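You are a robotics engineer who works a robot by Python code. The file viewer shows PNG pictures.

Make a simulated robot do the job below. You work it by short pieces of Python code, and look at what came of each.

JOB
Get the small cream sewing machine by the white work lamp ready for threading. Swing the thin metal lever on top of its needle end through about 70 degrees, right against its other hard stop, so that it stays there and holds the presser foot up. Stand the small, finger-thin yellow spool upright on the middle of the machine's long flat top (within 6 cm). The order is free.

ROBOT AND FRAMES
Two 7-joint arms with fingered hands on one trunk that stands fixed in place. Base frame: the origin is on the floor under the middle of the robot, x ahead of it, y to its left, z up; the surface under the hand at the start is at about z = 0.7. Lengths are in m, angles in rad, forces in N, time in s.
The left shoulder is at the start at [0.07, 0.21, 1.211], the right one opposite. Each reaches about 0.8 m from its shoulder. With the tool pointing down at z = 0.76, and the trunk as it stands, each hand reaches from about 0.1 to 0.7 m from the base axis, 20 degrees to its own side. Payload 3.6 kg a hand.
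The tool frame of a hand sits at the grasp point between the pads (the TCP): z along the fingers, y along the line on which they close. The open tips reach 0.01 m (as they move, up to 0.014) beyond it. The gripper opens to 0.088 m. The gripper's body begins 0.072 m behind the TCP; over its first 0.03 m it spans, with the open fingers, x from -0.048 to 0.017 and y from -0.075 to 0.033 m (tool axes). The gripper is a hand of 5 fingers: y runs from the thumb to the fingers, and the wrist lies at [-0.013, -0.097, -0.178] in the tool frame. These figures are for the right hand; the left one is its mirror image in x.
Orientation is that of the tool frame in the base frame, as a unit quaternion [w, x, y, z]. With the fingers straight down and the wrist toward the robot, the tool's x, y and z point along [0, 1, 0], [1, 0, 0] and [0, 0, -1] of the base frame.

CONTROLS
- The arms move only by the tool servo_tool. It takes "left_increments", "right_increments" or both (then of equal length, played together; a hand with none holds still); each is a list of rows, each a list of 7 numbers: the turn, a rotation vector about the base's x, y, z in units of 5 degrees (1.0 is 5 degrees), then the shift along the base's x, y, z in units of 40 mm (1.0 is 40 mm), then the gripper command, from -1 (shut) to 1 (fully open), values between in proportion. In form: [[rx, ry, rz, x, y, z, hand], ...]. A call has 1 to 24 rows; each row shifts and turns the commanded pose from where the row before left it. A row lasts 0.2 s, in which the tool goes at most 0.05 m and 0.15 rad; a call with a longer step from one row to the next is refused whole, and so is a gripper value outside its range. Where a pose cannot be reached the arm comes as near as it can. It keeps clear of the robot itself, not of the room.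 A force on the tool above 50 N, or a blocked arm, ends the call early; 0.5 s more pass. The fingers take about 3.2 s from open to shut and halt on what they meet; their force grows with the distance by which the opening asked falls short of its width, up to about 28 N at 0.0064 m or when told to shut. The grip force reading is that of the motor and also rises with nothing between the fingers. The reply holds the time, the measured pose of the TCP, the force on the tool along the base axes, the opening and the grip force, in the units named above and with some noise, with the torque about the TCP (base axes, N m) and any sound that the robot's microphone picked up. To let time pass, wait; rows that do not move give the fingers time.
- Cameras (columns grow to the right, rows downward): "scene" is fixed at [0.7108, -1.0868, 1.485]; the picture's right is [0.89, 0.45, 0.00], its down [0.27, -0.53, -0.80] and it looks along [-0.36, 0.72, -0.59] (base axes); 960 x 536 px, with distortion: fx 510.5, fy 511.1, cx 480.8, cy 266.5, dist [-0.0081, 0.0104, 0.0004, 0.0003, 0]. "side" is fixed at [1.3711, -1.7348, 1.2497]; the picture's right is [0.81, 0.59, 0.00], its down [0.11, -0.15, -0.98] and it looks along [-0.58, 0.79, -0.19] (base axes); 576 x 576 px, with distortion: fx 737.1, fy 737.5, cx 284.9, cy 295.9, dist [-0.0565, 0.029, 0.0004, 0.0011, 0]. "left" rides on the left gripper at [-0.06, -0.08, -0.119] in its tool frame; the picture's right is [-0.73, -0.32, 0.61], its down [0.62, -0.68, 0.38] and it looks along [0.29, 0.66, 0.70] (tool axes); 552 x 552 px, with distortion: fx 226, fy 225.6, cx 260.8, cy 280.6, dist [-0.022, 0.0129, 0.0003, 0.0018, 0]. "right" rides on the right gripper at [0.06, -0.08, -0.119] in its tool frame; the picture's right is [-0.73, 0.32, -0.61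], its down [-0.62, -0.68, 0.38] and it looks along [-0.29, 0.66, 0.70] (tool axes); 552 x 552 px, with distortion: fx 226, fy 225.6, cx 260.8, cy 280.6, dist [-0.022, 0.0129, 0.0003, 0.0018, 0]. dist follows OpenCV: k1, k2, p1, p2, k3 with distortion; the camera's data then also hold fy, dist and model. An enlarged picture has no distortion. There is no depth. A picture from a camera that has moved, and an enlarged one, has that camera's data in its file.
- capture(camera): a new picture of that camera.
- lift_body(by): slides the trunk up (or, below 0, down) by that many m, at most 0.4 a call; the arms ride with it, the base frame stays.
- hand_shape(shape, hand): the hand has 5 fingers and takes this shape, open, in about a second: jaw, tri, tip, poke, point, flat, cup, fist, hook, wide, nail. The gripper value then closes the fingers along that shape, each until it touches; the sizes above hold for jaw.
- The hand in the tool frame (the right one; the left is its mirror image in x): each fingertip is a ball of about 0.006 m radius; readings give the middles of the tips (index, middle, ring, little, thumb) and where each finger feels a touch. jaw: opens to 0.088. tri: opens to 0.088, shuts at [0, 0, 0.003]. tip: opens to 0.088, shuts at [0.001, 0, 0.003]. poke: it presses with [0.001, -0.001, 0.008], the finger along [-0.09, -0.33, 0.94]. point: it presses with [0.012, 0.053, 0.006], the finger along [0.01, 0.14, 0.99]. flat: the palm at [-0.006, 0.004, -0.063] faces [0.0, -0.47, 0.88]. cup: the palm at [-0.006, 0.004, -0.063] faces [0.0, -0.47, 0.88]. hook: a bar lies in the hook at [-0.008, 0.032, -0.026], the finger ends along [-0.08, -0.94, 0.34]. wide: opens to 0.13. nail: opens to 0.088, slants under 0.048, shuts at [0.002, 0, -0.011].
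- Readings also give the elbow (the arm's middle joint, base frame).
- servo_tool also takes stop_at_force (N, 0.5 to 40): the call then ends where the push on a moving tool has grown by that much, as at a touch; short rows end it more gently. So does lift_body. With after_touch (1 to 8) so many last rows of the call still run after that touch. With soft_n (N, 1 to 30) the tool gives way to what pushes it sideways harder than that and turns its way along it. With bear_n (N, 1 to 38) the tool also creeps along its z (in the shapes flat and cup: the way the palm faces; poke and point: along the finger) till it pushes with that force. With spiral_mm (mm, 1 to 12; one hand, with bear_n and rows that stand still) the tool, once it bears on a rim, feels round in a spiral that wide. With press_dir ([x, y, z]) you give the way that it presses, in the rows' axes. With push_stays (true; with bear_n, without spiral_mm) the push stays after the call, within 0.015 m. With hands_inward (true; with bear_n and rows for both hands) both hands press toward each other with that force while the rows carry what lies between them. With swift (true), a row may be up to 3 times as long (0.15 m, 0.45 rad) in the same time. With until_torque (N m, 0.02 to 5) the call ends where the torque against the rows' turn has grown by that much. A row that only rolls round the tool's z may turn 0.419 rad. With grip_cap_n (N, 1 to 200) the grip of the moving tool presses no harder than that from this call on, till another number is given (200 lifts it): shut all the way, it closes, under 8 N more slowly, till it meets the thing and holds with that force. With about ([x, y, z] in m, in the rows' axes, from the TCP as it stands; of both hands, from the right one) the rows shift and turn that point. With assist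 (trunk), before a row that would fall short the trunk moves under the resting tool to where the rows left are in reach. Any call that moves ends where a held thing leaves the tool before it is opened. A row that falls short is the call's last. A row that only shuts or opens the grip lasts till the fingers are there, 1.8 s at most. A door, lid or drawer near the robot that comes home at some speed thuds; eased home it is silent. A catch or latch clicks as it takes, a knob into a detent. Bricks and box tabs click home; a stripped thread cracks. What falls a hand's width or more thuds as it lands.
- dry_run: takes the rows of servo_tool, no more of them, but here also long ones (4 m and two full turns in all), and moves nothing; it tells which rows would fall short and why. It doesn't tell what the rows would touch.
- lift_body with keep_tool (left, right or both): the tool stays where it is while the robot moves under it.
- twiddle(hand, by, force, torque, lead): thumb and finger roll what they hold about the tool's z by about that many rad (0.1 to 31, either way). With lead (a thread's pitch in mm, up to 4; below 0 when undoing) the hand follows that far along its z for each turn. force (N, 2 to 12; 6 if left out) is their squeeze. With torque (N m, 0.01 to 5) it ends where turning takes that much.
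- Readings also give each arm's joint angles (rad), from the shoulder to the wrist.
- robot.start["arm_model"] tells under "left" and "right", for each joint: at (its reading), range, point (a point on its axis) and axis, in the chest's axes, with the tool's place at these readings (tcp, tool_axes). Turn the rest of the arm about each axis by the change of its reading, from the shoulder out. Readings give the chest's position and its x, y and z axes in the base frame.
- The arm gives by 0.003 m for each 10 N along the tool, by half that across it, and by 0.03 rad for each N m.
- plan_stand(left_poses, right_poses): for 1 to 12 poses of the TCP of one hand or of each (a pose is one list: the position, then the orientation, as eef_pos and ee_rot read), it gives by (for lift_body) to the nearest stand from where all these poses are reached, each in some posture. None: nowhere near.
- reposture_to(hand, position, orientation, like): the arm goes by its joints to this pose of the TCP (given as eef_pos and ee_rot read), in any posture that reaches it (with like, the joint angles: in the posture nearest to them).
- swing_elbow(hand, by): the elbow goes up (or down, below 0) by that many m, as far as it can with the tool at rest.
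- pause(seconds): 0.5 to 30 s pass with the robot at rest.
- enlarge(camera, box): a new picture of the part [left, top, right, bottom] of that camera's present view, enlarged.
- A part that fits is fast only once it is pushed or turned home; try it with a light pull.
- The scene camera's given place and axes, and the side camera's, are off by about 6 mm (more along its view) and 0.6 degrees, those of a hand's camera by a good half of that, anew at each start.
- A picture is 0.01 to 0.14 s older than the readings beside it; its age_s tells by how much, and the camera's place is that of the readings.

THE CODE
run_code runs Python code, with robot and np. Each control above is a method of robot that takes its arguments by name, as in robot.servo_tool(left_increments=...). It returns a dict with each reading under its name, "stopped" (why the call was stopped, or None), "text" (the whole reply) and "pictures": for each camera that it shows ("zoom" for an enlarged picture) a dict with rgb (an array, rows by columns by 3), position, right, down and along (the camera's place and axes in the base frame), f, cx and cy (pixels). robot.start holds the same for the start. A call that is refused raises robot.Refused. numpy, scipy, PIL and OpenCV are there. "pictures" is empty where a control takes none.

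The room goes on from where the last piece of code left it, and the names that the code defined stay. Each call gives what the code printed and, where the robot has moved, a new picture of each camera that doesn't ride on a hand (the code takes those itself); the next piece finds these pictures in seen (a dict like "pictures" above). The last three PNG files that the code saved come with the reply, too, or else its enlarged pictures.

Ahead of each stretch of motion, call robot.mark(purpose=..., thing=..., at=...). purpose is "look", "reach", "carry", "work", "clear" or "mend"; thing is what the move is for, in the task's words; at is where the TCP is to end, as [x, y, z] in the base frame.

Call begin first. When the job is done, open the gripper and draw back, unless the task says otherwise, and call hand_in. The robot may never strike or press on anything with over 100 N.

Request:
begin()

```text
The code runs in /workdir/runs/start0.
clock: 0.0
left_eef_pos: [0.4771, -0.0471, 1.2054]
left_ee_rot: [-0.001, 0.706, 0.708, -0.001]
left_force: [-0.5, 0.3, 0.2]
left_torque: [-0.01, 0.04, -0.01]
left_gripper_width: 0.0878
left_gripper_force: 0.0
left_shape: jaw
left_fingertips: [[-0.0049, 0.0493, 0.0021], [0.0093, 0.0495, 0.0027], [0.0224, 0.0504, 0.0002], [0.0362, 0.048, -0.0161], [-0.0001, -0.0505, 0.0012]]
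left_joint angles: [2.232, 0.227, -1.735, 1.744, 1.557, -1.41, 1.518]
left_elbow: [0.3122, 0.2502, 1.3958]
right_eef_pos: [0.3935, -0.429, 1.1294]
right_ee_rot: [0.001, 0.707, 0.707, 0.0]
right_force: [0.5, 0.7, -0.4]
right_torque: [-0.02, 0.0, -0.04]
right_gripper_width: 0.0878
right_gripper_force: 0.1
right_shape: jaw
right_fingertips: [[0.0053, 0.0483, 0.0022], [-0.009, 0.0503, 0.0033], [-0.0229, 0.0503, 0.0008], [-0.0356, 0.0483, -0.016], [0.0007, -0.0498, 0.0003]]
right_joint angles: [0.52, 2.189, -0.567, 2.154, 1.855, -0.695, 0.3]
right_elbow: [0.0104, -0.4694, 1.3659]
trunk travel left (down, up): [-0.747, 0.193]
chest position: [0.002, -0.0014, 1.2108]
chest axes: [[1.0, 0.0004, -0.0019], [-0.0004, 1.0, 0.0016], [0.0019, -0.0016, 1.0]]
at 0 s; pictures: scene, side
```

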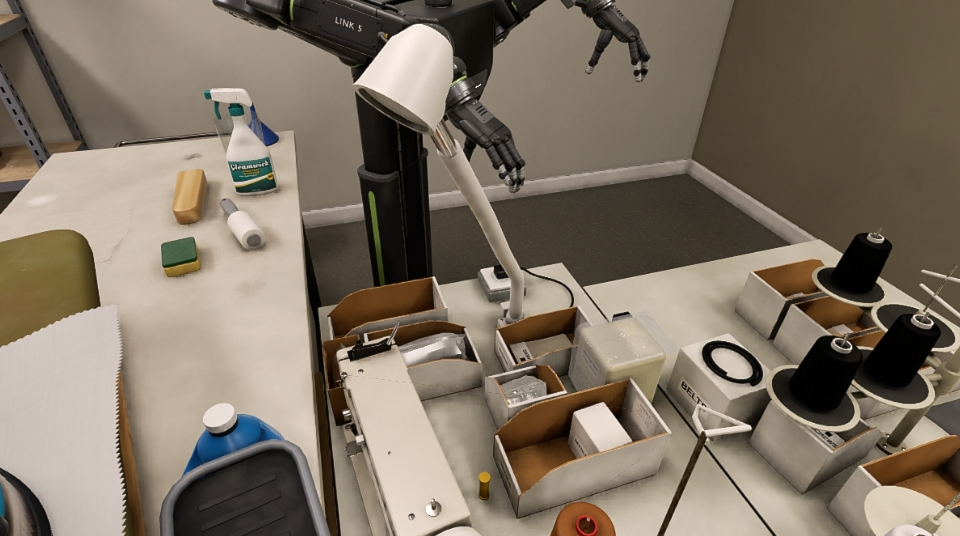

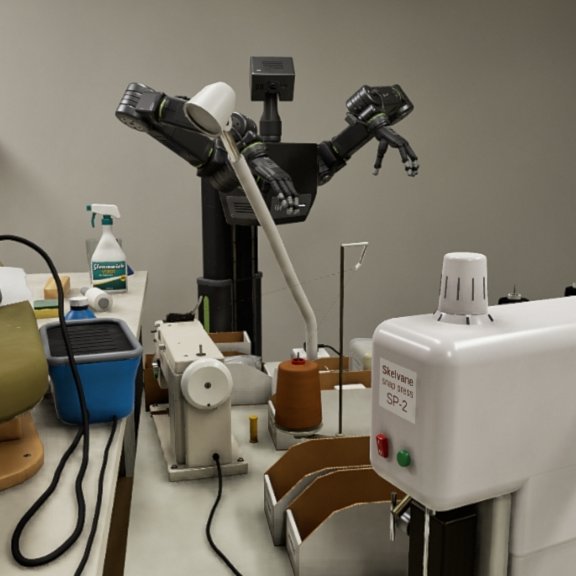

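```python
print(robot.start.keys())
for k,v in robot.start['pictures'].items():
    print(k,{a:b for a,b in v.items() if a!='rgb'})
print(robot.start['arm_model'])
r1=robot.enlarge(camera='scene',box=[320,300,440,400])
r2=robot.enlarge(camera='side',box=[130,280,270,420])
r3=robot.enlarge(camera='scene',box=[320,300,620,536])
print(r1['text'])
```

```text
dict_keys(['stopped', 'text', 'clock', 'left_eef_pos', 'left_ee_rot', 'left_force', 'left_torque', 'left_gripper_width', 'left_gripper_force', 'left_shape', 'left_fingertips', 'left_joint angles', 'left_elbow', 'right_eef_pos', 'right_ee_rot', 'right_force', 'right_torque', 'right_gripper_width', 'right_gripper_force', 'right_shape', 'right_fingertips', 'right_joint angles', 'right_elbow', 'trunk travel left (down, up)', 'chest position', 'chest axes', 'pictures', 'arm_model'])
scene {'position': array([ 0.7108, -1.0868,  1.485 ]), 'right': array([0.8918, 0.4525, 0.    ]), 'down': array([ 0.2688, -0.5299, -0.8043]), 'along': array([-0.3639,  0.7173, -0.5942]), 'f': 510.5, 'cx': 480.8, 'cy': 266.5, 'fy': 511.1, 'dist': array([-0.0081,  0.0104,  0.0004,  0.0003,  0.    ]), 'model': 'radial', 'age_s': 0.088}
right {'position': array([ 0.3133, -0.3699,  1.2489]), 'right': array([ 0.3241, -0.7247,  0.608 ]), 'down': array([-0.6806, -0.625 , -0.3823]), 'along': array([ 0.6571, -0.29  , -0.6958]), 'f': 226.0, 'cx': 260.8, 'cy': 280.6, 'fy': 225.6, 'dist': array([-0.022 ,  0.0129,  0.0003,  0.0018,  0.    ]), 'model': 'radial', 'age_s': 0.053}
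left {'position': array([ 0.3964, -0.1076,  1.3249]), 'right': array([-0.3216, -0.7262, -0.6076]), 'down': array([-0.6837,  0.622 , -0.3816]), 'along': array([ 0.6551,  0.2927, -0.6966]), 'f': 226.0, 'cx': 260.8, 'cy': 280.6, 'fy': 225.6, 'dist': array([-0.022 ,  0.0129,  0.0003,  0.0018,  0.    ]), 'model': 'radial', 'age_s': 0.035}
side {'position': array([ 1.3711, -1.7348,  1.2497]), 'right': array([0.8074, 0.59  , 0.    ]), 'down': array([ 0.1104, -0.1511, -0.9823]), 'along': array([-0.5795,  0.7932, -0.1871]), 'f': 737.1, 'cx': 284.9, 'cy': 295.9, 'fy': 737.5, 'dist': array([-0.0565,  0.029 ,  0.0004,  0.0011,  0.    ]), 'model': 'radial', 'age_s': 0.08}
{'left': {'at': [2.2314, 0.22742, -1.73433, 1.74411, 1.55648, -1.41075, 1.51879], 'range': [[-1.15192, 2.96706], [-0.40143, 2.56563], [-2.56563, 2.56563], [0.03491, 2.51327], [-2.86234, 2.86234], [-1.41372, 1.41372], [-3.00197, 3.00197]], 'point': [[0.0677, 0.1442, 0.0001], [0.0677, 0.2122, -0.0001], [0.1384, 0.233, 0.0551], [0.3114, 0.2536, 0.184], [0.3477, 0.1634, 0.1925], [0.3752, -0.0318, 0.174], [0.4085, -0.0319, 0.1302]], 'axis': [[0.0, -1.0, 0.0016], [-0.6151, 0.0012, 0.7884], [-0.7681, -0.2264, -0.5989], [0.578, 0.1573, -0.8007], [-0.1389, 0.9859, 0.0934], [-0.7957, -0.055, -0.6031], [-0.6041, 0.001, 0.7969]], 'slides': [False, False, False, False, False, False, False], 'tcp': [0.4727, -0.0447, -0.0035], 'tool_axes': [[-0.0018, 1.0, -0.0026], [1.0, 0.0018, 0.0029], [0.0029, -0.0026, -1.0]]}, 'right': {'at': [0.51958, 2.18882, -0.56723, 2.15426, 1.85598, -0.69394, 0.30107], 'range': [[-1.15192, 2.96706], [-0.40143, 2.56563], [-2.56563, 2.56563], [0.03491, 2.51327], [-2.86234, 2.86234], [-1.41372, 1.41372], [-3.00197, 3.00197]], 'point': [[0.0677, -0.1405, 0.0005], [0.0677, -0.2084, 0.0006], [0.0411, -0.2833,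 0.047], [0.0068, -0.4673, 0.1563], [0.1037, -0.4744, 0.1465], [0.2921, -0.437, 0.0983], [0.3253, -0.4372, 0.0545]], 'axis': [[0.0, -1.0, 0.0016], [-0.8671, -0.0008, -0.4981], [-0.2886, -0.8142, 0.5037], [0.1234, 0.49, 0.8629], [0.9514, 0.1889, -0.2434], [0.2361, -0.9545, 0.1822], [0.6049, -0.0024, -0.7963]], 'slides': [False, False, False, False, False, False, False], 'tcp': [0.3896, -0.425, -0.0792], 'tool_axes': [[0.0, 1.0, -0.003], [1.0, 0.0, 0.0038], [0.0038, -0.003, -1.0]]}}
5.37 times; it has an f, cx and cy of its own
at 0 s; pictures: 002_zoom.png, 003_zoom.png, 004_zoom.png
```

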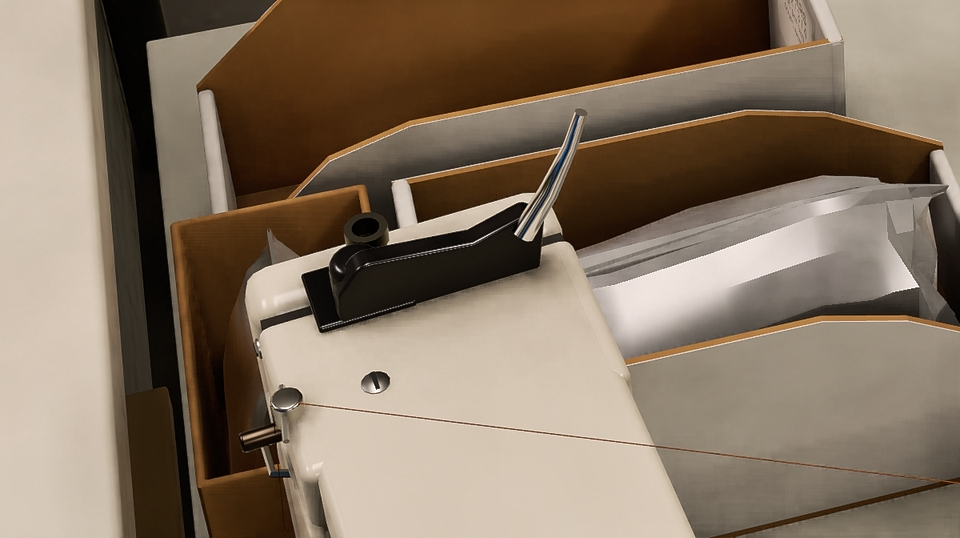

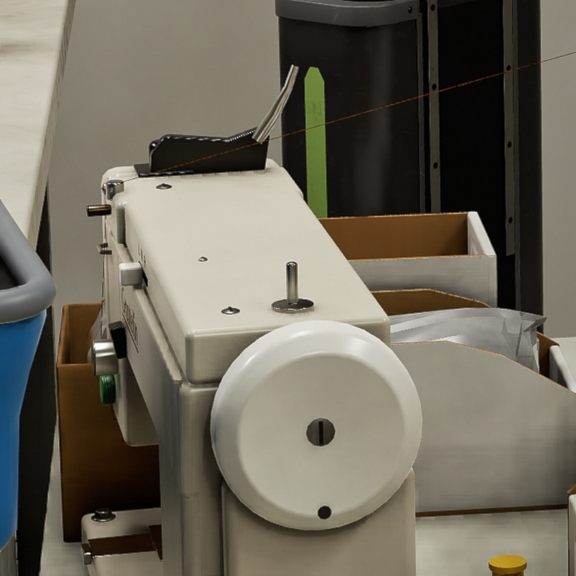

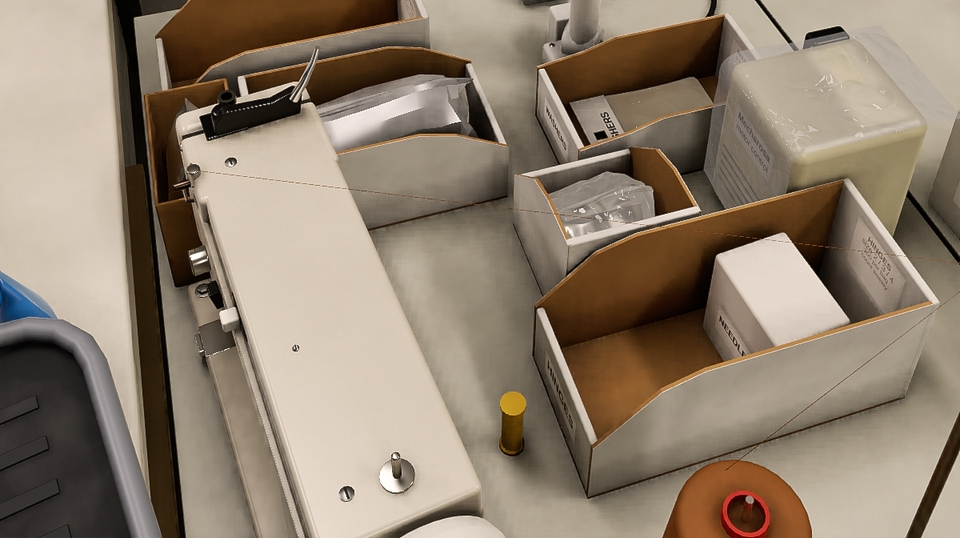

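```python
from PIL import Image
import cv2
P0={}
for c in ['right','left','scene','side']:
    P0[c]=robot.capture(camera=c)['pictures'][c]
Image.fromarray(P0['right']['rgb']).resize((1104,1104),Image.LANCZOS).save('r.png')
Image.fromarray(P0['left']['rgb']).resize((1104,1104),Image.LANCZOS).save('l.png')
Image.fromarray(P0['side']['rgb']).resize((1152,1152),Image.LANCZOS).save('s.png')
print({a:b for a,b in r1['pictures']['zoom'].items() if a!='rgb'})
```

```text
{'position': array([ 0.7108, -1.0868,  1.485 ]), 'right': array([0.8918, 0.4525, 0.    ]), 'down': array([ 0.2688, -0.5299, -0.8043]), 'along': array([-0.3639,  0.7173, -0.5942]), 'f': 2743.7, 'cx': 1022.1, 'cy': -179.7, 'age_s': 0.088}
at 0 s; pictures: r.png, l.png, s.png
```

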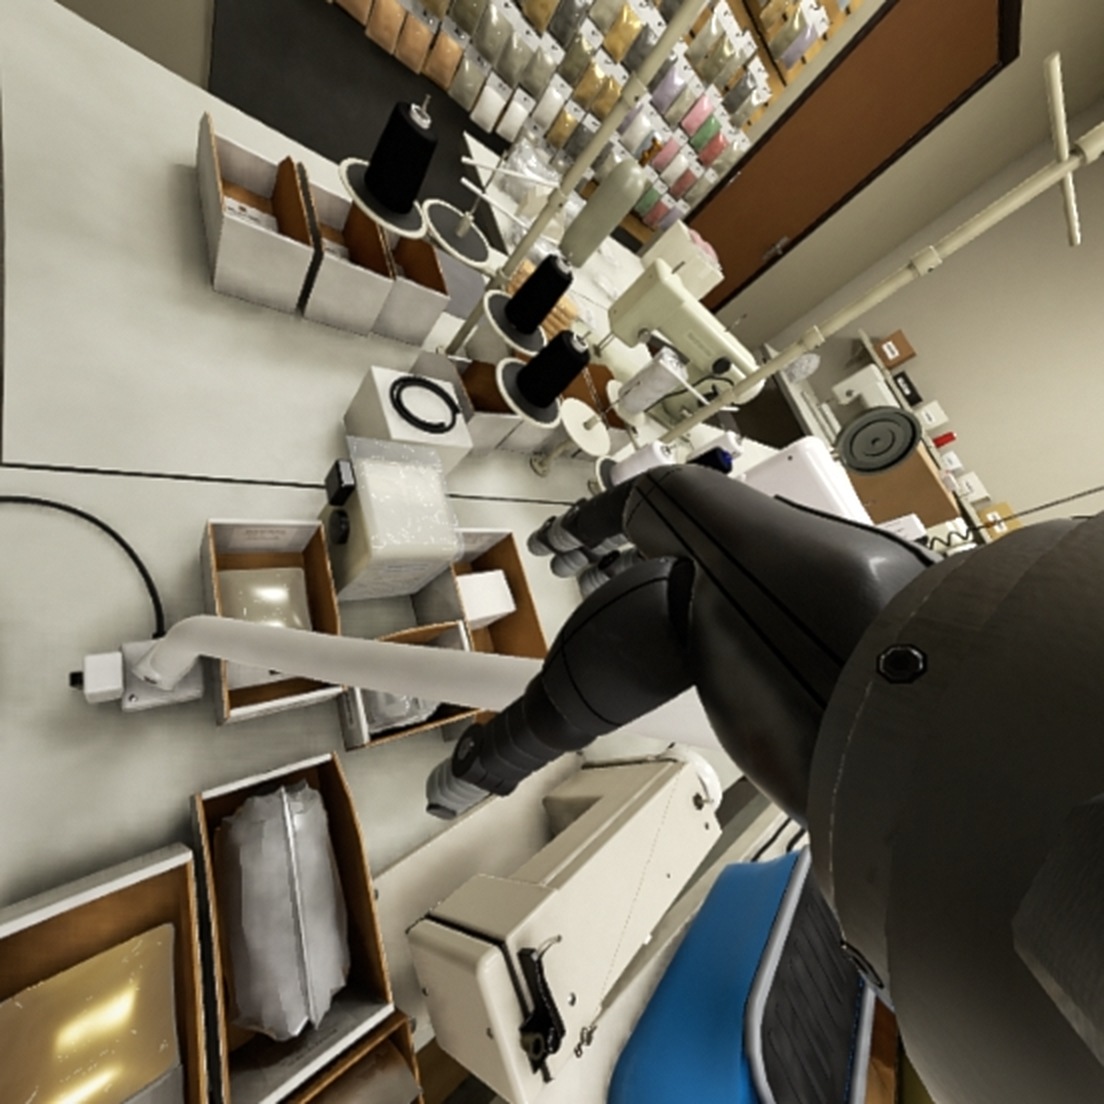

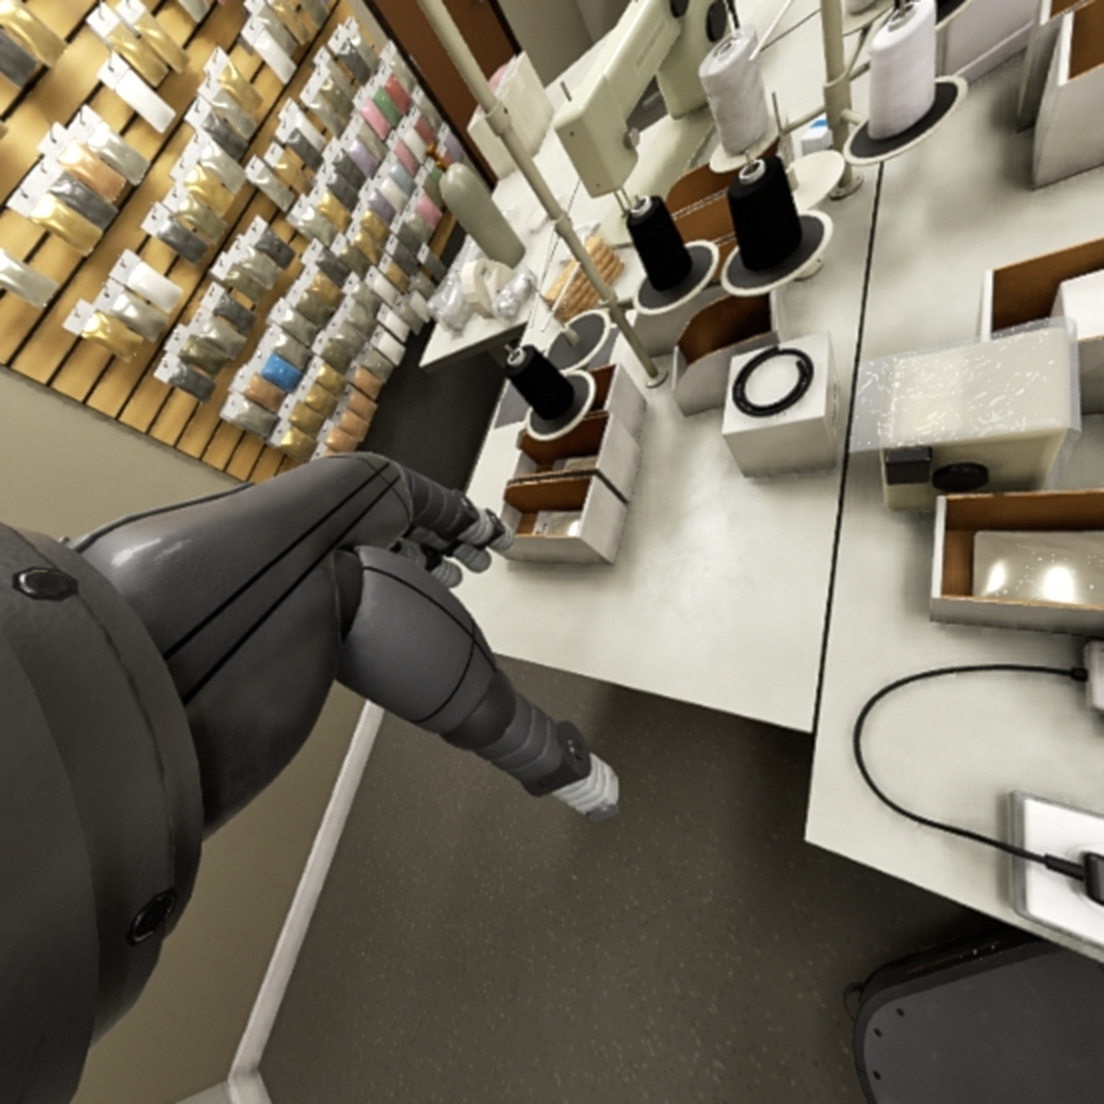

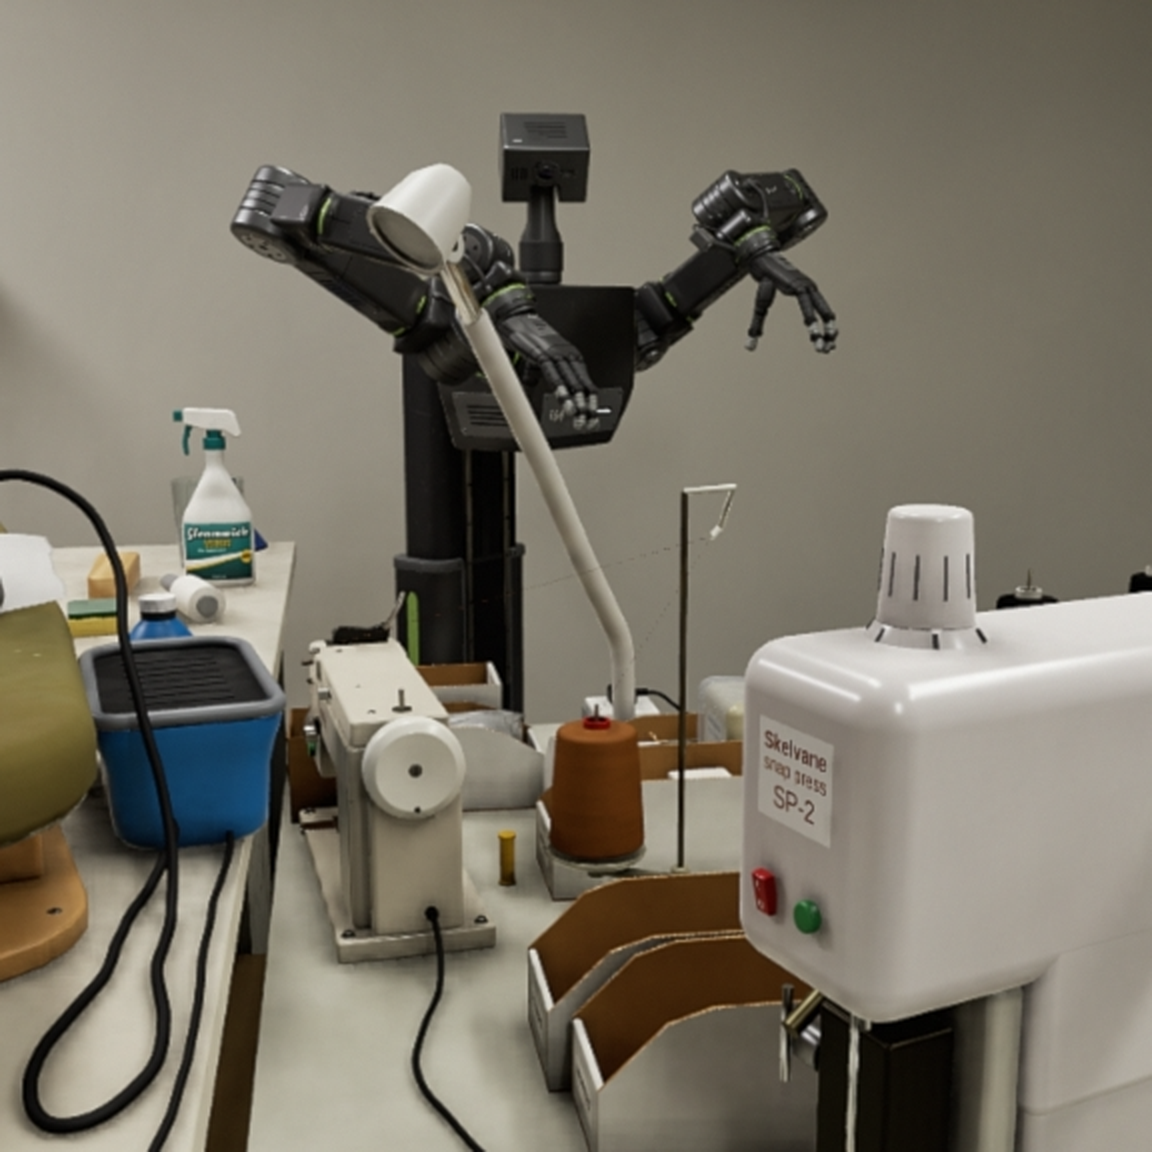

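```python
def ray(p,u,v):
    if 'dist' in p and p.get('dist') is not None:
        K=np.array([[p['f'],0,p['cx']],[0,p.get('fy',p['f']),p['cy']],[0,0,1]])
        x,y=cv2.undistortPoints(np.array([[[u,v]]],float),K,np.array(p['dist'],float))[0,0]
    else:
        x=(u-p['cx'])/p['f'];y=(v-p['cy'])/p.get('fy',p['f'])
    d=np.array(p['along'])+x*np.array(p['right'])+y*np.array(p['down'])
    return np.array(p['position']),d/np.linalg.norm(d)
def tri(*obs):
    A=np.zeros((3,3));b=np.zeros(3);R=[]
    for p,u,v in obs:
        o,d=ray(p,u,v);M=np.eye(3)-np.outer(d,d);A+=M;b+=M@o;R.append((o,M))
    X=np.linalg.solve(A,b)
    return X,[round(float(np.linalg.norm(M@(X-o))),4) for o,M in R]
def onz(p,u,v,z):
    o,d=ray(p,u,v);return o+d*(z-o[2])/d[2]
def proj(p,X):
    X=np.atleast_2d(X)-np.array(p['position'])
    c=np.stack([X@np.array(p['right']),X@np.array(p['down']),X@np.array(p['along'])],1)
    K=np.array([[p['f'],0,p['cx']],[0,p.get('fy',p['f']),p['cy']],[0,0,1]])
    d=np.array(p['dist'],float) if 'dist' in p else np.zeros(5)
    return cv2.projectPoints(c,np.zeros(3),np.zeros(3),K,d)[0][:,0,:]
np.set_printoptions(precision=4,suppress=True)
def zoom(c,box): return robot.enlarge(camera=c,box=box)['pictures']['zoom']
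Za=zoom('right',[230,455,320,545])
Zb=zoom('scene',[335,312,415,372])
Zc=zoom('side',[150,285,220,355])
```

```text
at 0 s; pictures: 009_zoom.png, 010_zoom.png, 011_zoom.png
```

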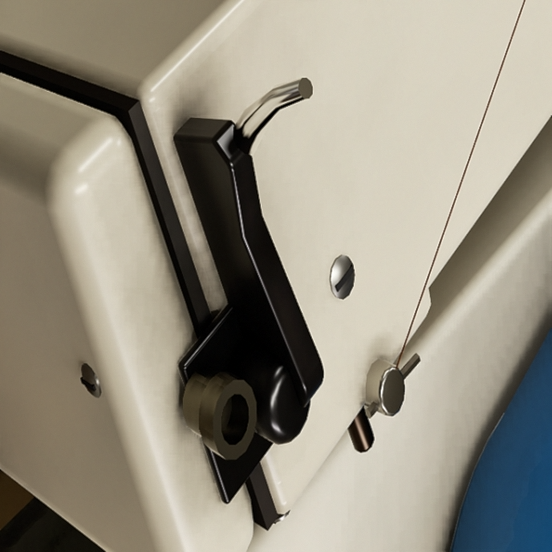

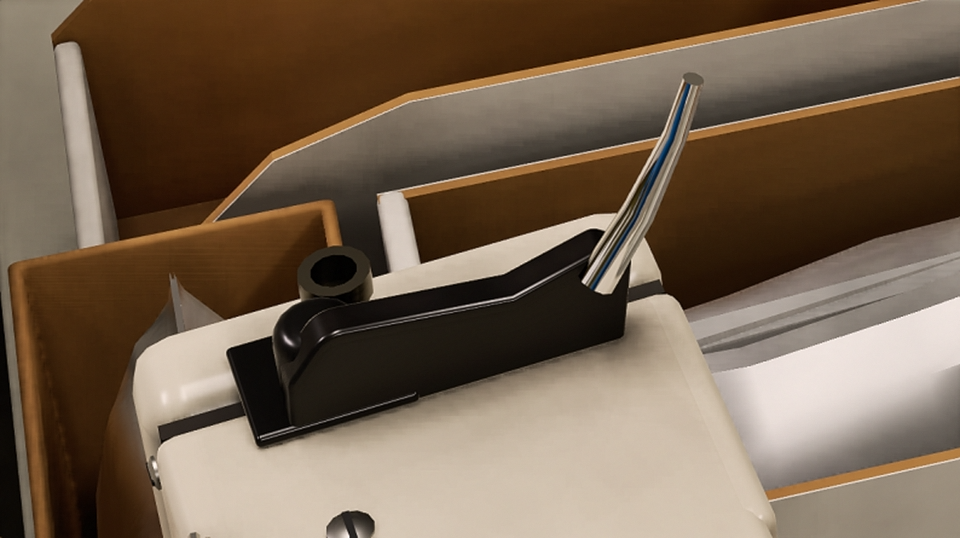

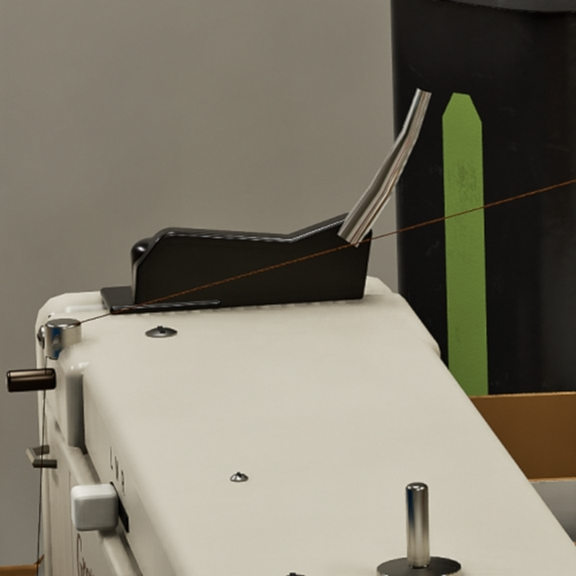

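```python
print('tip',tri((Za,305,88),(Zb,693,78),(Zc,423,91)), tri((Zb,693,78),(Zc,423,91)), tri((Za,305,88),(Zb,693,78)))
print('base',tri((Za,240,143),(Zb,598,285),(Zc,349,240)))
print('screw',tri((Za,343,276),(Zb,351,524),(Zc,161,330)), tri((Za,343,276),(Zb,351,524)))
print('ring',tri((Za,236,418),(Zb,334,268)))
Z1=r1['pictures']['zoom'];Z2=r2['pictures']['zoom'];Z3=r3['pictures']['zoom']
print('knob',tri((Za,393,390),(Z1,286,398),(Zc,63,323)))
Zd=zoom('side',[150,340,290,480])
Ze=zoom('scene',[390,446,520,536])
Zf=zoom('right',[250,350,380,480])
```

```text
tip (array([ 0.3456, -0.6305,  0.9628]), [0.0013, 0.0049, 0.0041]) (array([ 0.347 , -0.6329,  0.9645]), [0.0044, 0.0044]) (array([ 0.3443, -0.6325,  0.9608]), [0.0026, 0.0026])
base (array([ 0.3348, -0.6484,  0.9258]), [0.0013, 0.0056, 0.0048])
screw (array([ 0.3216, -0.702 ,  0.9114]), [0.0015, 0.0057, 0.0045]) (array([ 0.3199, -0.7045,  0.9093]), [0.0031, 0.0031])
ring (array([ 0.2902, -0.6681,  0.9228]), [0.0029, 0.0029])
knob (array([ 0.3067, -0.7211,  0.915 ]), [0.0013, 0.0058, 0.0047])
at 0 s; pictures: 012_zoom.png, 013_zoom.png, 014_zoom.png
```

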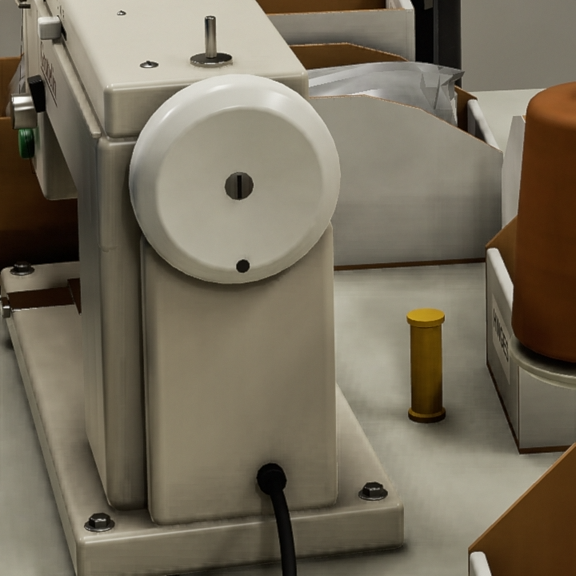

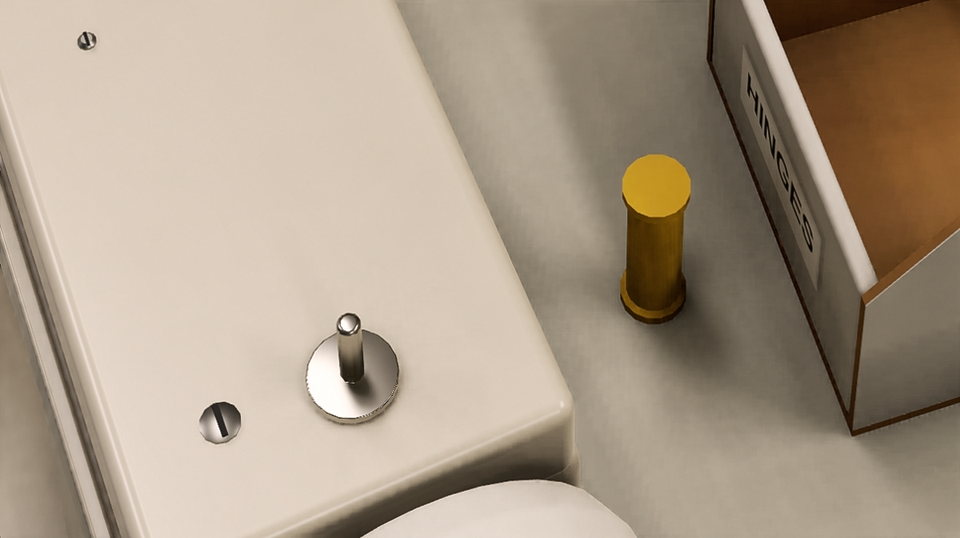

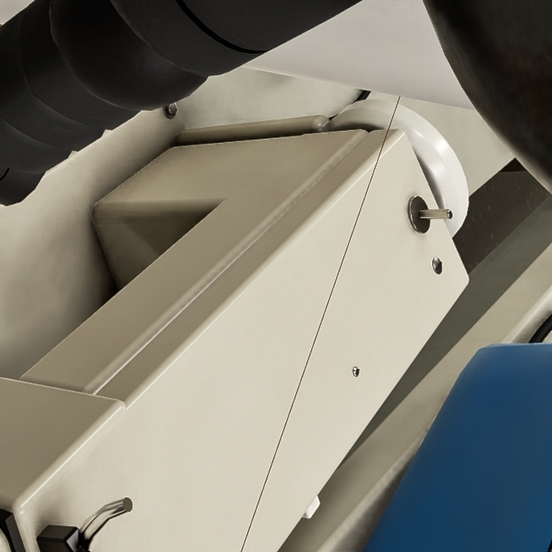

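```python
from scipy.spatial.transform import Rotation as Rot
def Rq(q): return Rot.from_quat([q[1],q[2],q[3],q[0]]).as_matrix()
def qR(R):
    q=Rot.from_matrix(R).as_quat();return [q[3],q[0],q[1],q[2]]
def tips(r,h='right'): return np.array(r[h+'_eef_pos'])+np.array(r[h+'_fingertips'])@Rq(r[h+'_ee_rot']).T
S=robot.start
def draw(p,pts,name,col=(255,0,0),rad=3):
    im=p['rgb'].copy()
    for i,(u,v) in enumerate(proj(p,pts)):
        if abs(u)<5000 and abs(v)<5000:
            cv2.circle(im,(int(round(u)),int(round(v))),rad,col,1)
    if name: Image.fromarray(im).save(name)
    return im
Hg=zoom('scene',[440,125,560,205]);Hh=zoom('scene',[560,15,680,95])
Hi=zoom('side',[355,120,435,200]);Hj=zoom('side',[240,150,320,230])
draw(Hg,tips(S),'a.png');draw(Hh,tips(S,'left'),'b.png')
Image.fromarray(np.hstack([draw(Hi,tips(S,'left'),None),draw(Hj,tips(S),None)])).save('c.png')
print(proj(Hg,tips(S)),proj(Hh,tips(S,'left')),proj(Hi,tips(S,'left')),proj(Hj,tips(S)))
```

```text
[[613.5136 357.087 ]
 [596.2989 388.8814]
 [571.7513 404.4039]
 [542.5154 357.1896]
 [227.7426 273.473 ]] [[610.0933 386.424 ]
 [621.5484 375.9777]
 [636.392  356.0064]
 [649.3255 285.0661]
 [276.4018 334.5275]] [[391.6338 394.9621]
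 [410.4235 395.8733]
 [429.7112 387.9685]
 [442.5936 340.4867]
 [146.5681 387.2305]] [[400.3523 453.1319]
 [378.2353 459.9691]
 [351.1291 454.417 ]
 [320.546  399.7489]
 [135.9154 434.2152]]
at 0 s; pictures: a.png, b.png, c.png
```

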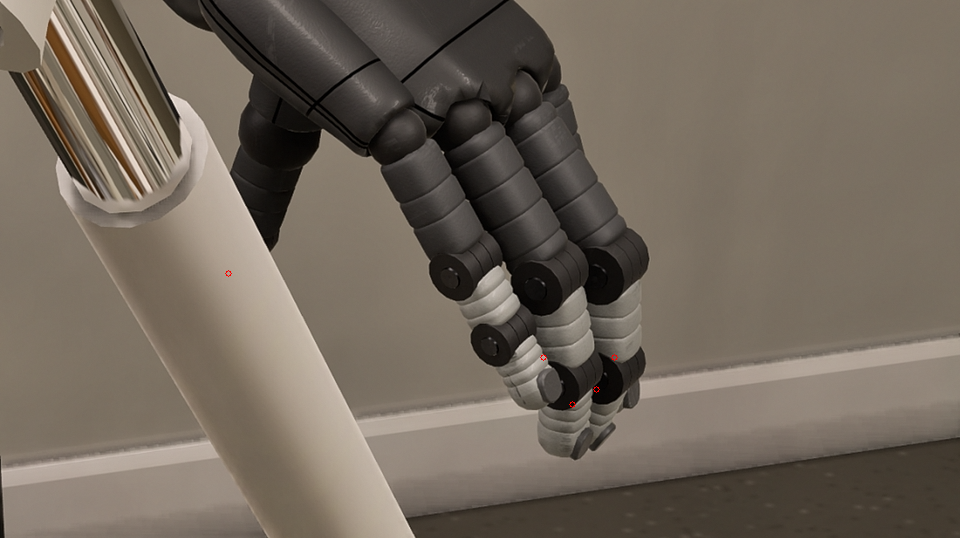

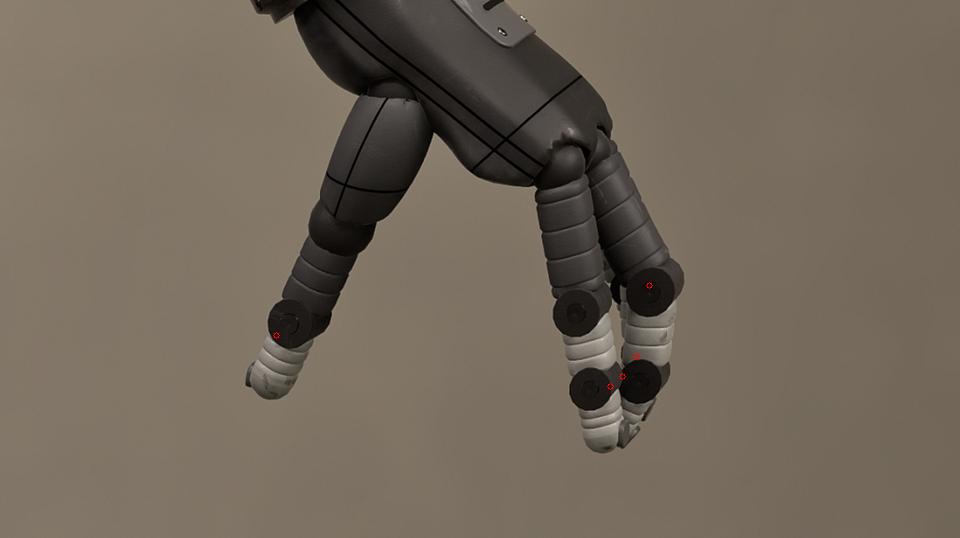

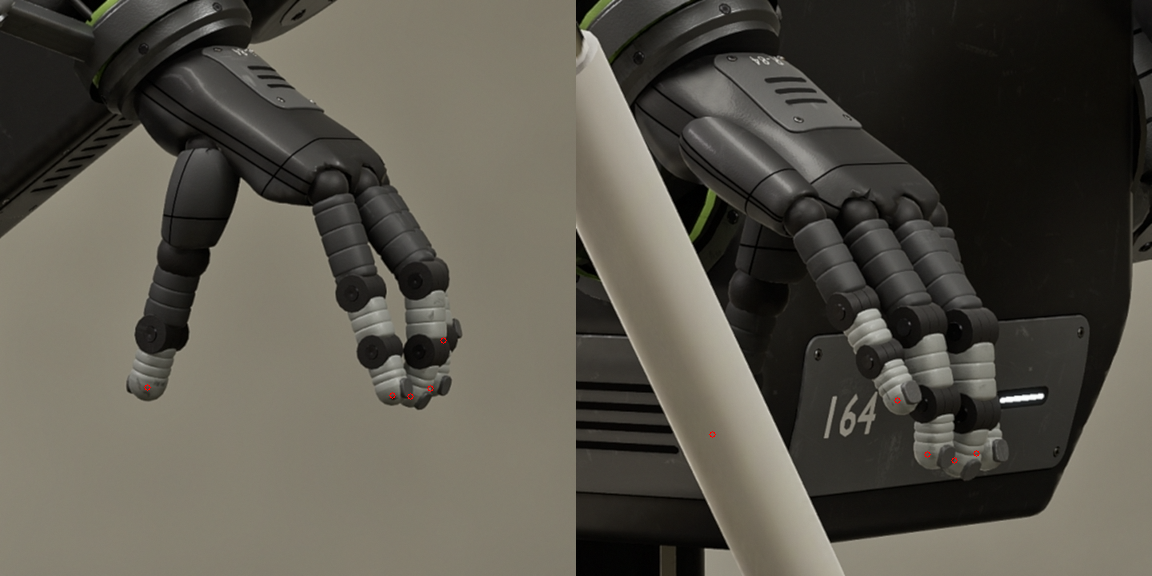

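```python
Hk=zoom('right',[180,240,360,420])
La=zoom('scene',[330,10,570,170]);Lb=zoom('side',[165,70,285,190])
draw(Hk,tips(S),'a.png');Image.fromarray(La['rgb']).save('b.png');Image.fromarray(Lb['rgb']).save('c.png')
print(proj(Hk,tips(S)))
```

```text
[[273.7399  96.7539]
 [310.1829 126.3675]
 [350.6927 153.7919]
 [425.9156 166.0328]
 [130.7571 475.6782]]
at 0 s; pictures: a.png, b.png, c.png
```

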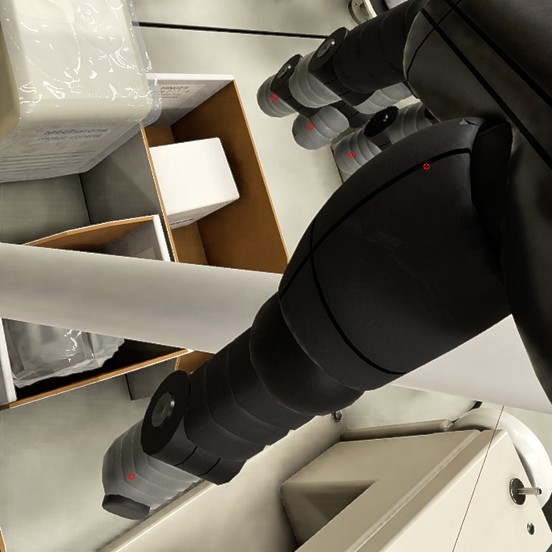

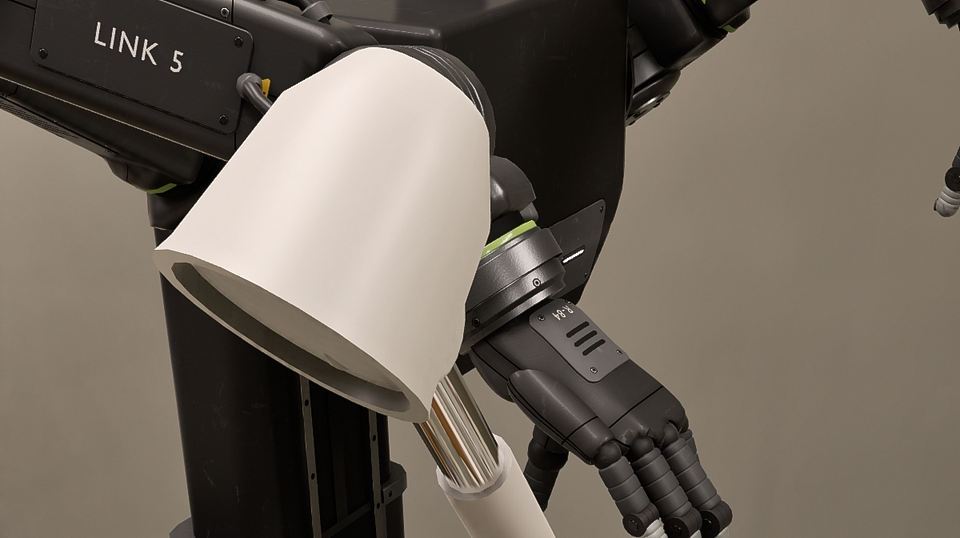

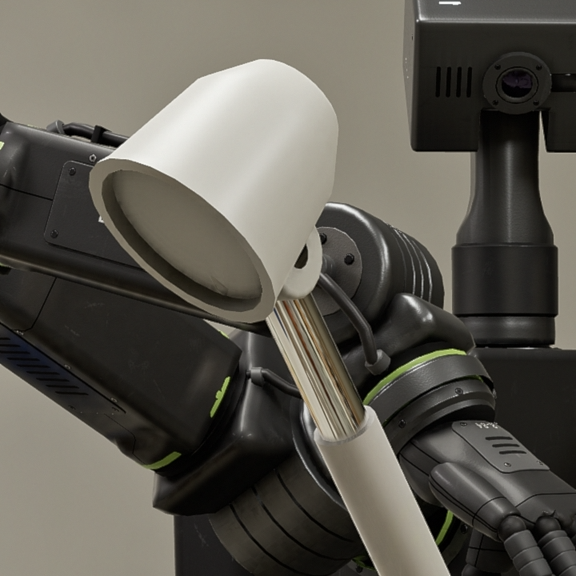

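```python
from scipy.optimize import least_squares
for p in [Za,Zf,Hk,P0['right']]: p['cam']='right'
for p in [Zb,Z1,Z3,Ze,Hg,Hh,La,P0['scene']]: p['cam']='scene'
for p in [Zc,Z2,Zd,Hi,Hj,Lb,P0['side']]: p['cam']='side'
def zoom(c,box):
    p=robot.enlarge(camera=c,box=[int(round(b)) for b in box])['pictures']['zoom'];p['cam']=c;return p
def cap(c):
    p=robot.capture(camera=c)['pictures'][c];p['cam']=c;return p
CORR={c:np.zeros(6) for c in ['right','scene','side']}
def C(p,corr=None):
    x=(corr or CORR)[p['cam']]
    A=np.stack([p['right'],p['down'],p['along']],1)
    A2=A@Rot.from_rotvec(x[:3]).as_matrix()
    q=dict(p);q['right'],q['down'],q['along']=A2.T;q['position']=np.array(p['position'])+A@x[3:]
    return q
TR=tips(S);TL=tips(S,'left')
ctrl=[(TR[3],Hg,529,388),(TR[2],Hg,560,439),(TL[0],Hh,603,433),(TL[4],Hh,271,381),(TL[0],Hi,394,391),(TL[4],Hi,148,386),(TR[3],Hj,327,399),(TR[2],Hj,355,456),
 (TR[0],Hk,276,97),(TR[1],Hk,311,129),(TR[4],Hk,134,484)]
PTS={'tip':[(Za,305,88),(Zb,693,78),(Zc,423,91)],
'screw':[(Za,343,276),(Zb,351,525),(Zc,161,331)],
'ring':[(Za,236,418),(Zb,334,268)],
'knob':[(Za,393,390),(Z1,286,398),(Zc,63,323)],
'pin':[(Zf,449,214),(Ze,349,322),(Zd,211,18)],
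'screw2':[(Zf,437,265),(Ze,220,422),(Zd,149,64)],
'screw3':[(Zf,356,371),(Ze,87,41),(Zc,239,477)],
'spooltop':[(Ze,657,185),(Zd,426,314)],
'spoolbot':[(Ze,653,294),(Zd,427,416)],
'bolt':[(Zf,171,110),(Zd,373,487)],
}
def BA():
    names=list(PTS);X0=np.concatenate([tri(*PTS[n])[0] for n in names])
    def res(x):
        corr={c:x[6*i:6*i+6] for i,c in enumerate(CORR)};r=[]
        for c in corr:
            s=0.6 if c=='right' else 1
            r+=list(corr[c][:3]/(np.radians(0.45)*s))+list(corr[c][3:]/(np.array([.004,.004,.007])*s))
        for X,p,u,v in ctrl:
            o,d=ray(C(p,corr),u,v);r+=list(np.cross(d,X-o)/0.0012)
        for i,n in enumerate(names):
            X=x[18+3*i:21+3*i]
            for p,u,v in PTS[n]:
                o,d=ray(C(p,corr),u,v);r+=list(np.cross(d,X-o)/(0.0008 if p['cam']=='right' else 0.0005))
        return np.array(r)
    s=least_squares(res,np.concatenate([np.zeros(18),X0]),x_scale=0.01)
    for i,c in enumerate(CORR): CORR[c]=s.x[6*i:6*i+6]
    cov=np.linalg.inv(s.jac.T@s.jac);sd=np.sqrt(np.diag(cov))
    W={n:s.x[18+3*i:21+3*i] for i,n in enumerate(names)}
    print(CORR,s.cost)
    for i,n in enumerate(names): print(n,W[n],sd[18+3*i:21+3*i],T(*PTS[n])[1])
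    return W
def T(*obs): return tri(*[(C(p),u,v) for p,u,v in obs])
W=BA()
sc=P0['scene'];sd_=P0['side'];rc=P0['right']
print('lamp collar',T((La,472,470),(Lb,343,425)))
print('lamp mouth',T((La,292,335),(Lb,181,240)))
print('lamp top',T((La,405,85),(Lb,280,95)))
print('lamp bend',T((sc,517,277),(sd_,311,322),(rc,97,318)))
print('lamp base',T((sc,514,316),(rc,80,335)))
print('thread eye',T((sc,697,410),(sd_,357,268)))
print('stand top',T((sc,704,433),(sd_,342,245)),T((sc,749,428),(sd_,367,243)))
print('cone top',T((sc,586,524),(sd_,298,360)))
```

```text
{'right': array([ 0.0016, -0.001 , -0.0031, -0.0003, -0.0007, -0.0027]), 'scene': array([ 0.0092,  0.005 , -0.0122,  0.0006,  0.0004,  0.0015]), 'side': array([ 0.0006,  0.    ,  0.0053, -0.0024,  0.0005,  0.0013])} 6.71994778893557
tip [ 0.3453 -0.6277  0.9653] [0.0011 0.0014 0.0011] [0.0003, 0.0001, 0.0002]
screw [ 0.3218 -0.6993  0.9137] [0.0013 0.0016 0.0013] [0.0003, 0.0001, 0.0001]
ring [ 0.2922 -0.663   0.9275] [0.0013 0.0015 0.0014] [0.0002, 0.0002]
knob [ 0.307  -0.7183  0.9174] [0.0014 0.0016 0.0014] [0.0001, 0.0002, 0.0001]
pin [ 0.5271 -0.8294  0.932 ] [0.0014 0.0018 0.0013] [0.0003, 0.0001, 0.0002]
screw2 [ 0.5096 -0.8489  0.9135] [0.0015 0.0019 0.0014] [0.0002, 0.0001, 0.0002]
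screw3 [ 0.4393 -0.7931  0.9135] [0.0014 0.0018 0.0013] [0.0001, 0.0001, 0.0001]
spooltop [ 0.5195 -0.6782  0.7546] [0.0018 0.0019 0.0016] [0.0001, 0.0001]
spoolbot [ 0.5196 -0.6788  0.7039] [0.002  0.0021 0.0018] [0.0, 0.0]
bolt [ 0.5886 -0.8026  0.7285] [0.0018 0.002  0.0018] [0.0004, 0.0004]
lamp collar (array([ 0.4248, -0.6037,  1.2453]), [0.0003, 0.0003])
lamp mouth (array([ 0.4174, -0.6908,  1.317 ]), [0.0002, 0.0002])
lamp top (array([ 0.4259, -0.6392,  1.3751]), [0.0008, 0.0008])
lamp bend (array([ 0.4107, -0.3223,  0.8637]), [0.0029, 0.0023, 0.0024])
lamp base (array([ 0.4029, -0.3105,  0.7504]), [0.0026, 0.0026])
thread eye (array([ 0.7567, -0.6918,  1.0682]), [0.0027, 0.0027])
stand top (array([ 0.7626, -0.7532,  1.1114]), [0.0002, 0.0002]) (array([ 0.796 , -0.7329,  1.1149]), [0.0003, 0.0003])
cone top (array([ 0.6882, -0.7673,  0.9161]), [0.0005, 0.0005])
at 0 s; pictures: none, as the robot has not moved
```

```python
def ortho(p,z,x0,x1,y0,y1,res=0.0005):
    xs=np.arange(x0,x1,res);ys=np.arange(y1,y0,-res)
    X,Y=np.meshgrid(xs,ys);uv=proj(C(p),np.stack([X.ravel(),Y.ravel(),np.full(X.size,z)],1)).astype(np.float32).reshape(*X.shape,2)
    im=cv2.remap(p['rgb'],uv[...,0],uv[...,1],cv2.INTER_LINEAR)
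    for x in np.arange(np.ceil(x0*20)/20,x1,0.05):
        u=int((x-x0)/res);cv2.line(im,(u,0),(u,im.shape[0]),(0,160,255),1);cv2.putText(im,'%.2f'%x,(u+2,12),0,0.4,(255,0,0))
    for y in np.arange(np.ceil(y0*20)/20,y1,0.05):
        v=int((y1-y)/res);cv2.line(im,(0,v),(im.shape[1],v),(0,160,255),1);cv2.putText(im,'%.2f'%y,(2,v-2),0,0.4,(255,0,0))
    return im
Image.fromarray(ortho(Z3,0.912,0.25,0.65,-0.92,-0.58)).save('a.png')
cZ3=C(Z3)
for n,(u,v,z) in dict(hinge_bl=(588,497,.70),hinge_bl2=(534,355,.70),hinge_br=(905,397,.70),small_l=(514,222,.70),bag_r=(508,195,.70),bag_l=(370,230,.70),top_rr=(481,487,.912),top_mid=(338,158,.912),top_ne=(313,103,.912),top_nf=(182,140,.912)).items(): print(n,onz(cZ3,u,v,z))
def height(p,u,v,xy):
    o,d=ray(C(p),u,v);t=(np.array(xy)-o[:2])@d[:2]/(d[:2]@d[:2]);return o+t*d
print(height(Z3,592,445,onz(cZ3,588,497,.7)[:2]),height(Z3,536,306,onz(cZ3,534,355,.7)[:2]),height(Z3,939,303,onz(cZ3,905,397,.7)[:2]),height(Z3,509,146,onz(cZ3,508,195,.7)[:2]),height(Z3,515,175,onz(cZ3,514,222,.7)[:2]))
print('hinge corner',T((Ze,853,434),(Zd,520,453)))
print('lever base',T((Zb,598,287),(Zc,348,241)),T((Zb,581,282),(Zc,338,235)),T((Zb,612,293),(Zc,357,247)))
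print('housing',T((Zb,624,336),(Zc,363,298)),T((Zb,259,445),(Zc,111,313)),T((Zb,516,298),(Zc,293,239),(Za,263,218)),T((Zb,326,336),(Zc,163,233)))
print('lever mid',T((Zb,645,195),(Zc,388,177),(Za,265,108)),T((Zb,675,140),(Zc,408,135),(Za,282,96)))
```

```text
hinge_bl [ 0.5821 -0.6864  0.7   ]
hinge_bl2 [ 0.5014 -0.605   0.7   ]
hinge_br [ 0.76   -0.5094  0.7   ]
small_l [ 0.4307 -0.4983  0.7   ]
bag_r [ 0.4128 -0.4744  0.7   ]
bag_l [ 0.3272 -0.5622  0.7   ]
top_rr [ 0.5671 -0.8146  0.912 ]
top_mid [ 0.3808 -0.6636  0.912 ]
top_ne [ 0.3374 -0.6294  0.912 ]
top_nf [ 0.2805 -0.6984  0.912 ]
[ 0.5812 -0.6867  0.7648] [ 0.5012 -0.605   0.7604] [ 0.7592 -0.5094  0.8118] [ 0.4128 -0.4744  0.7611] [ 0.4305 -0.4984  0.7584]
hinge corner (array([ 0.5829, -0.6892,  0.7041]), [0.0003, 0.0003])
lever base (array([ 0.3355, -0.6466,  0.9287]), [0.0001, 0.0001]) (array([ 0.3334, -0.6481,  0.9302]), [0.0002, 0.0002]) (array([ 0.3374, -0.6454,  0.9272]), [0.0001, 0.0001])
housing (array([ 0.3359, -0.6421,  0.9132]), [0.0001, 0.0001]) (array([ 0.2969, -0.692 ,  0.9136]), [0.0001, 0.0001]) (array([ 0.3249, -0.6557,  0.9295]), [0.0003, 0.0004, 0.0005]) (array([ 0.3051, -0.6808,  0.9331]), [0.0001, 0.0001])
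lever mid (array([ 0.3407, -0.6368,  0.9441]), [0.0007, 0.0001, 0.0006]) (array([ 0.3436, -0.6318,  0.9542]), [0.0002, 0.0003, 0.0002])
at 0 s; pictures: a.png
```

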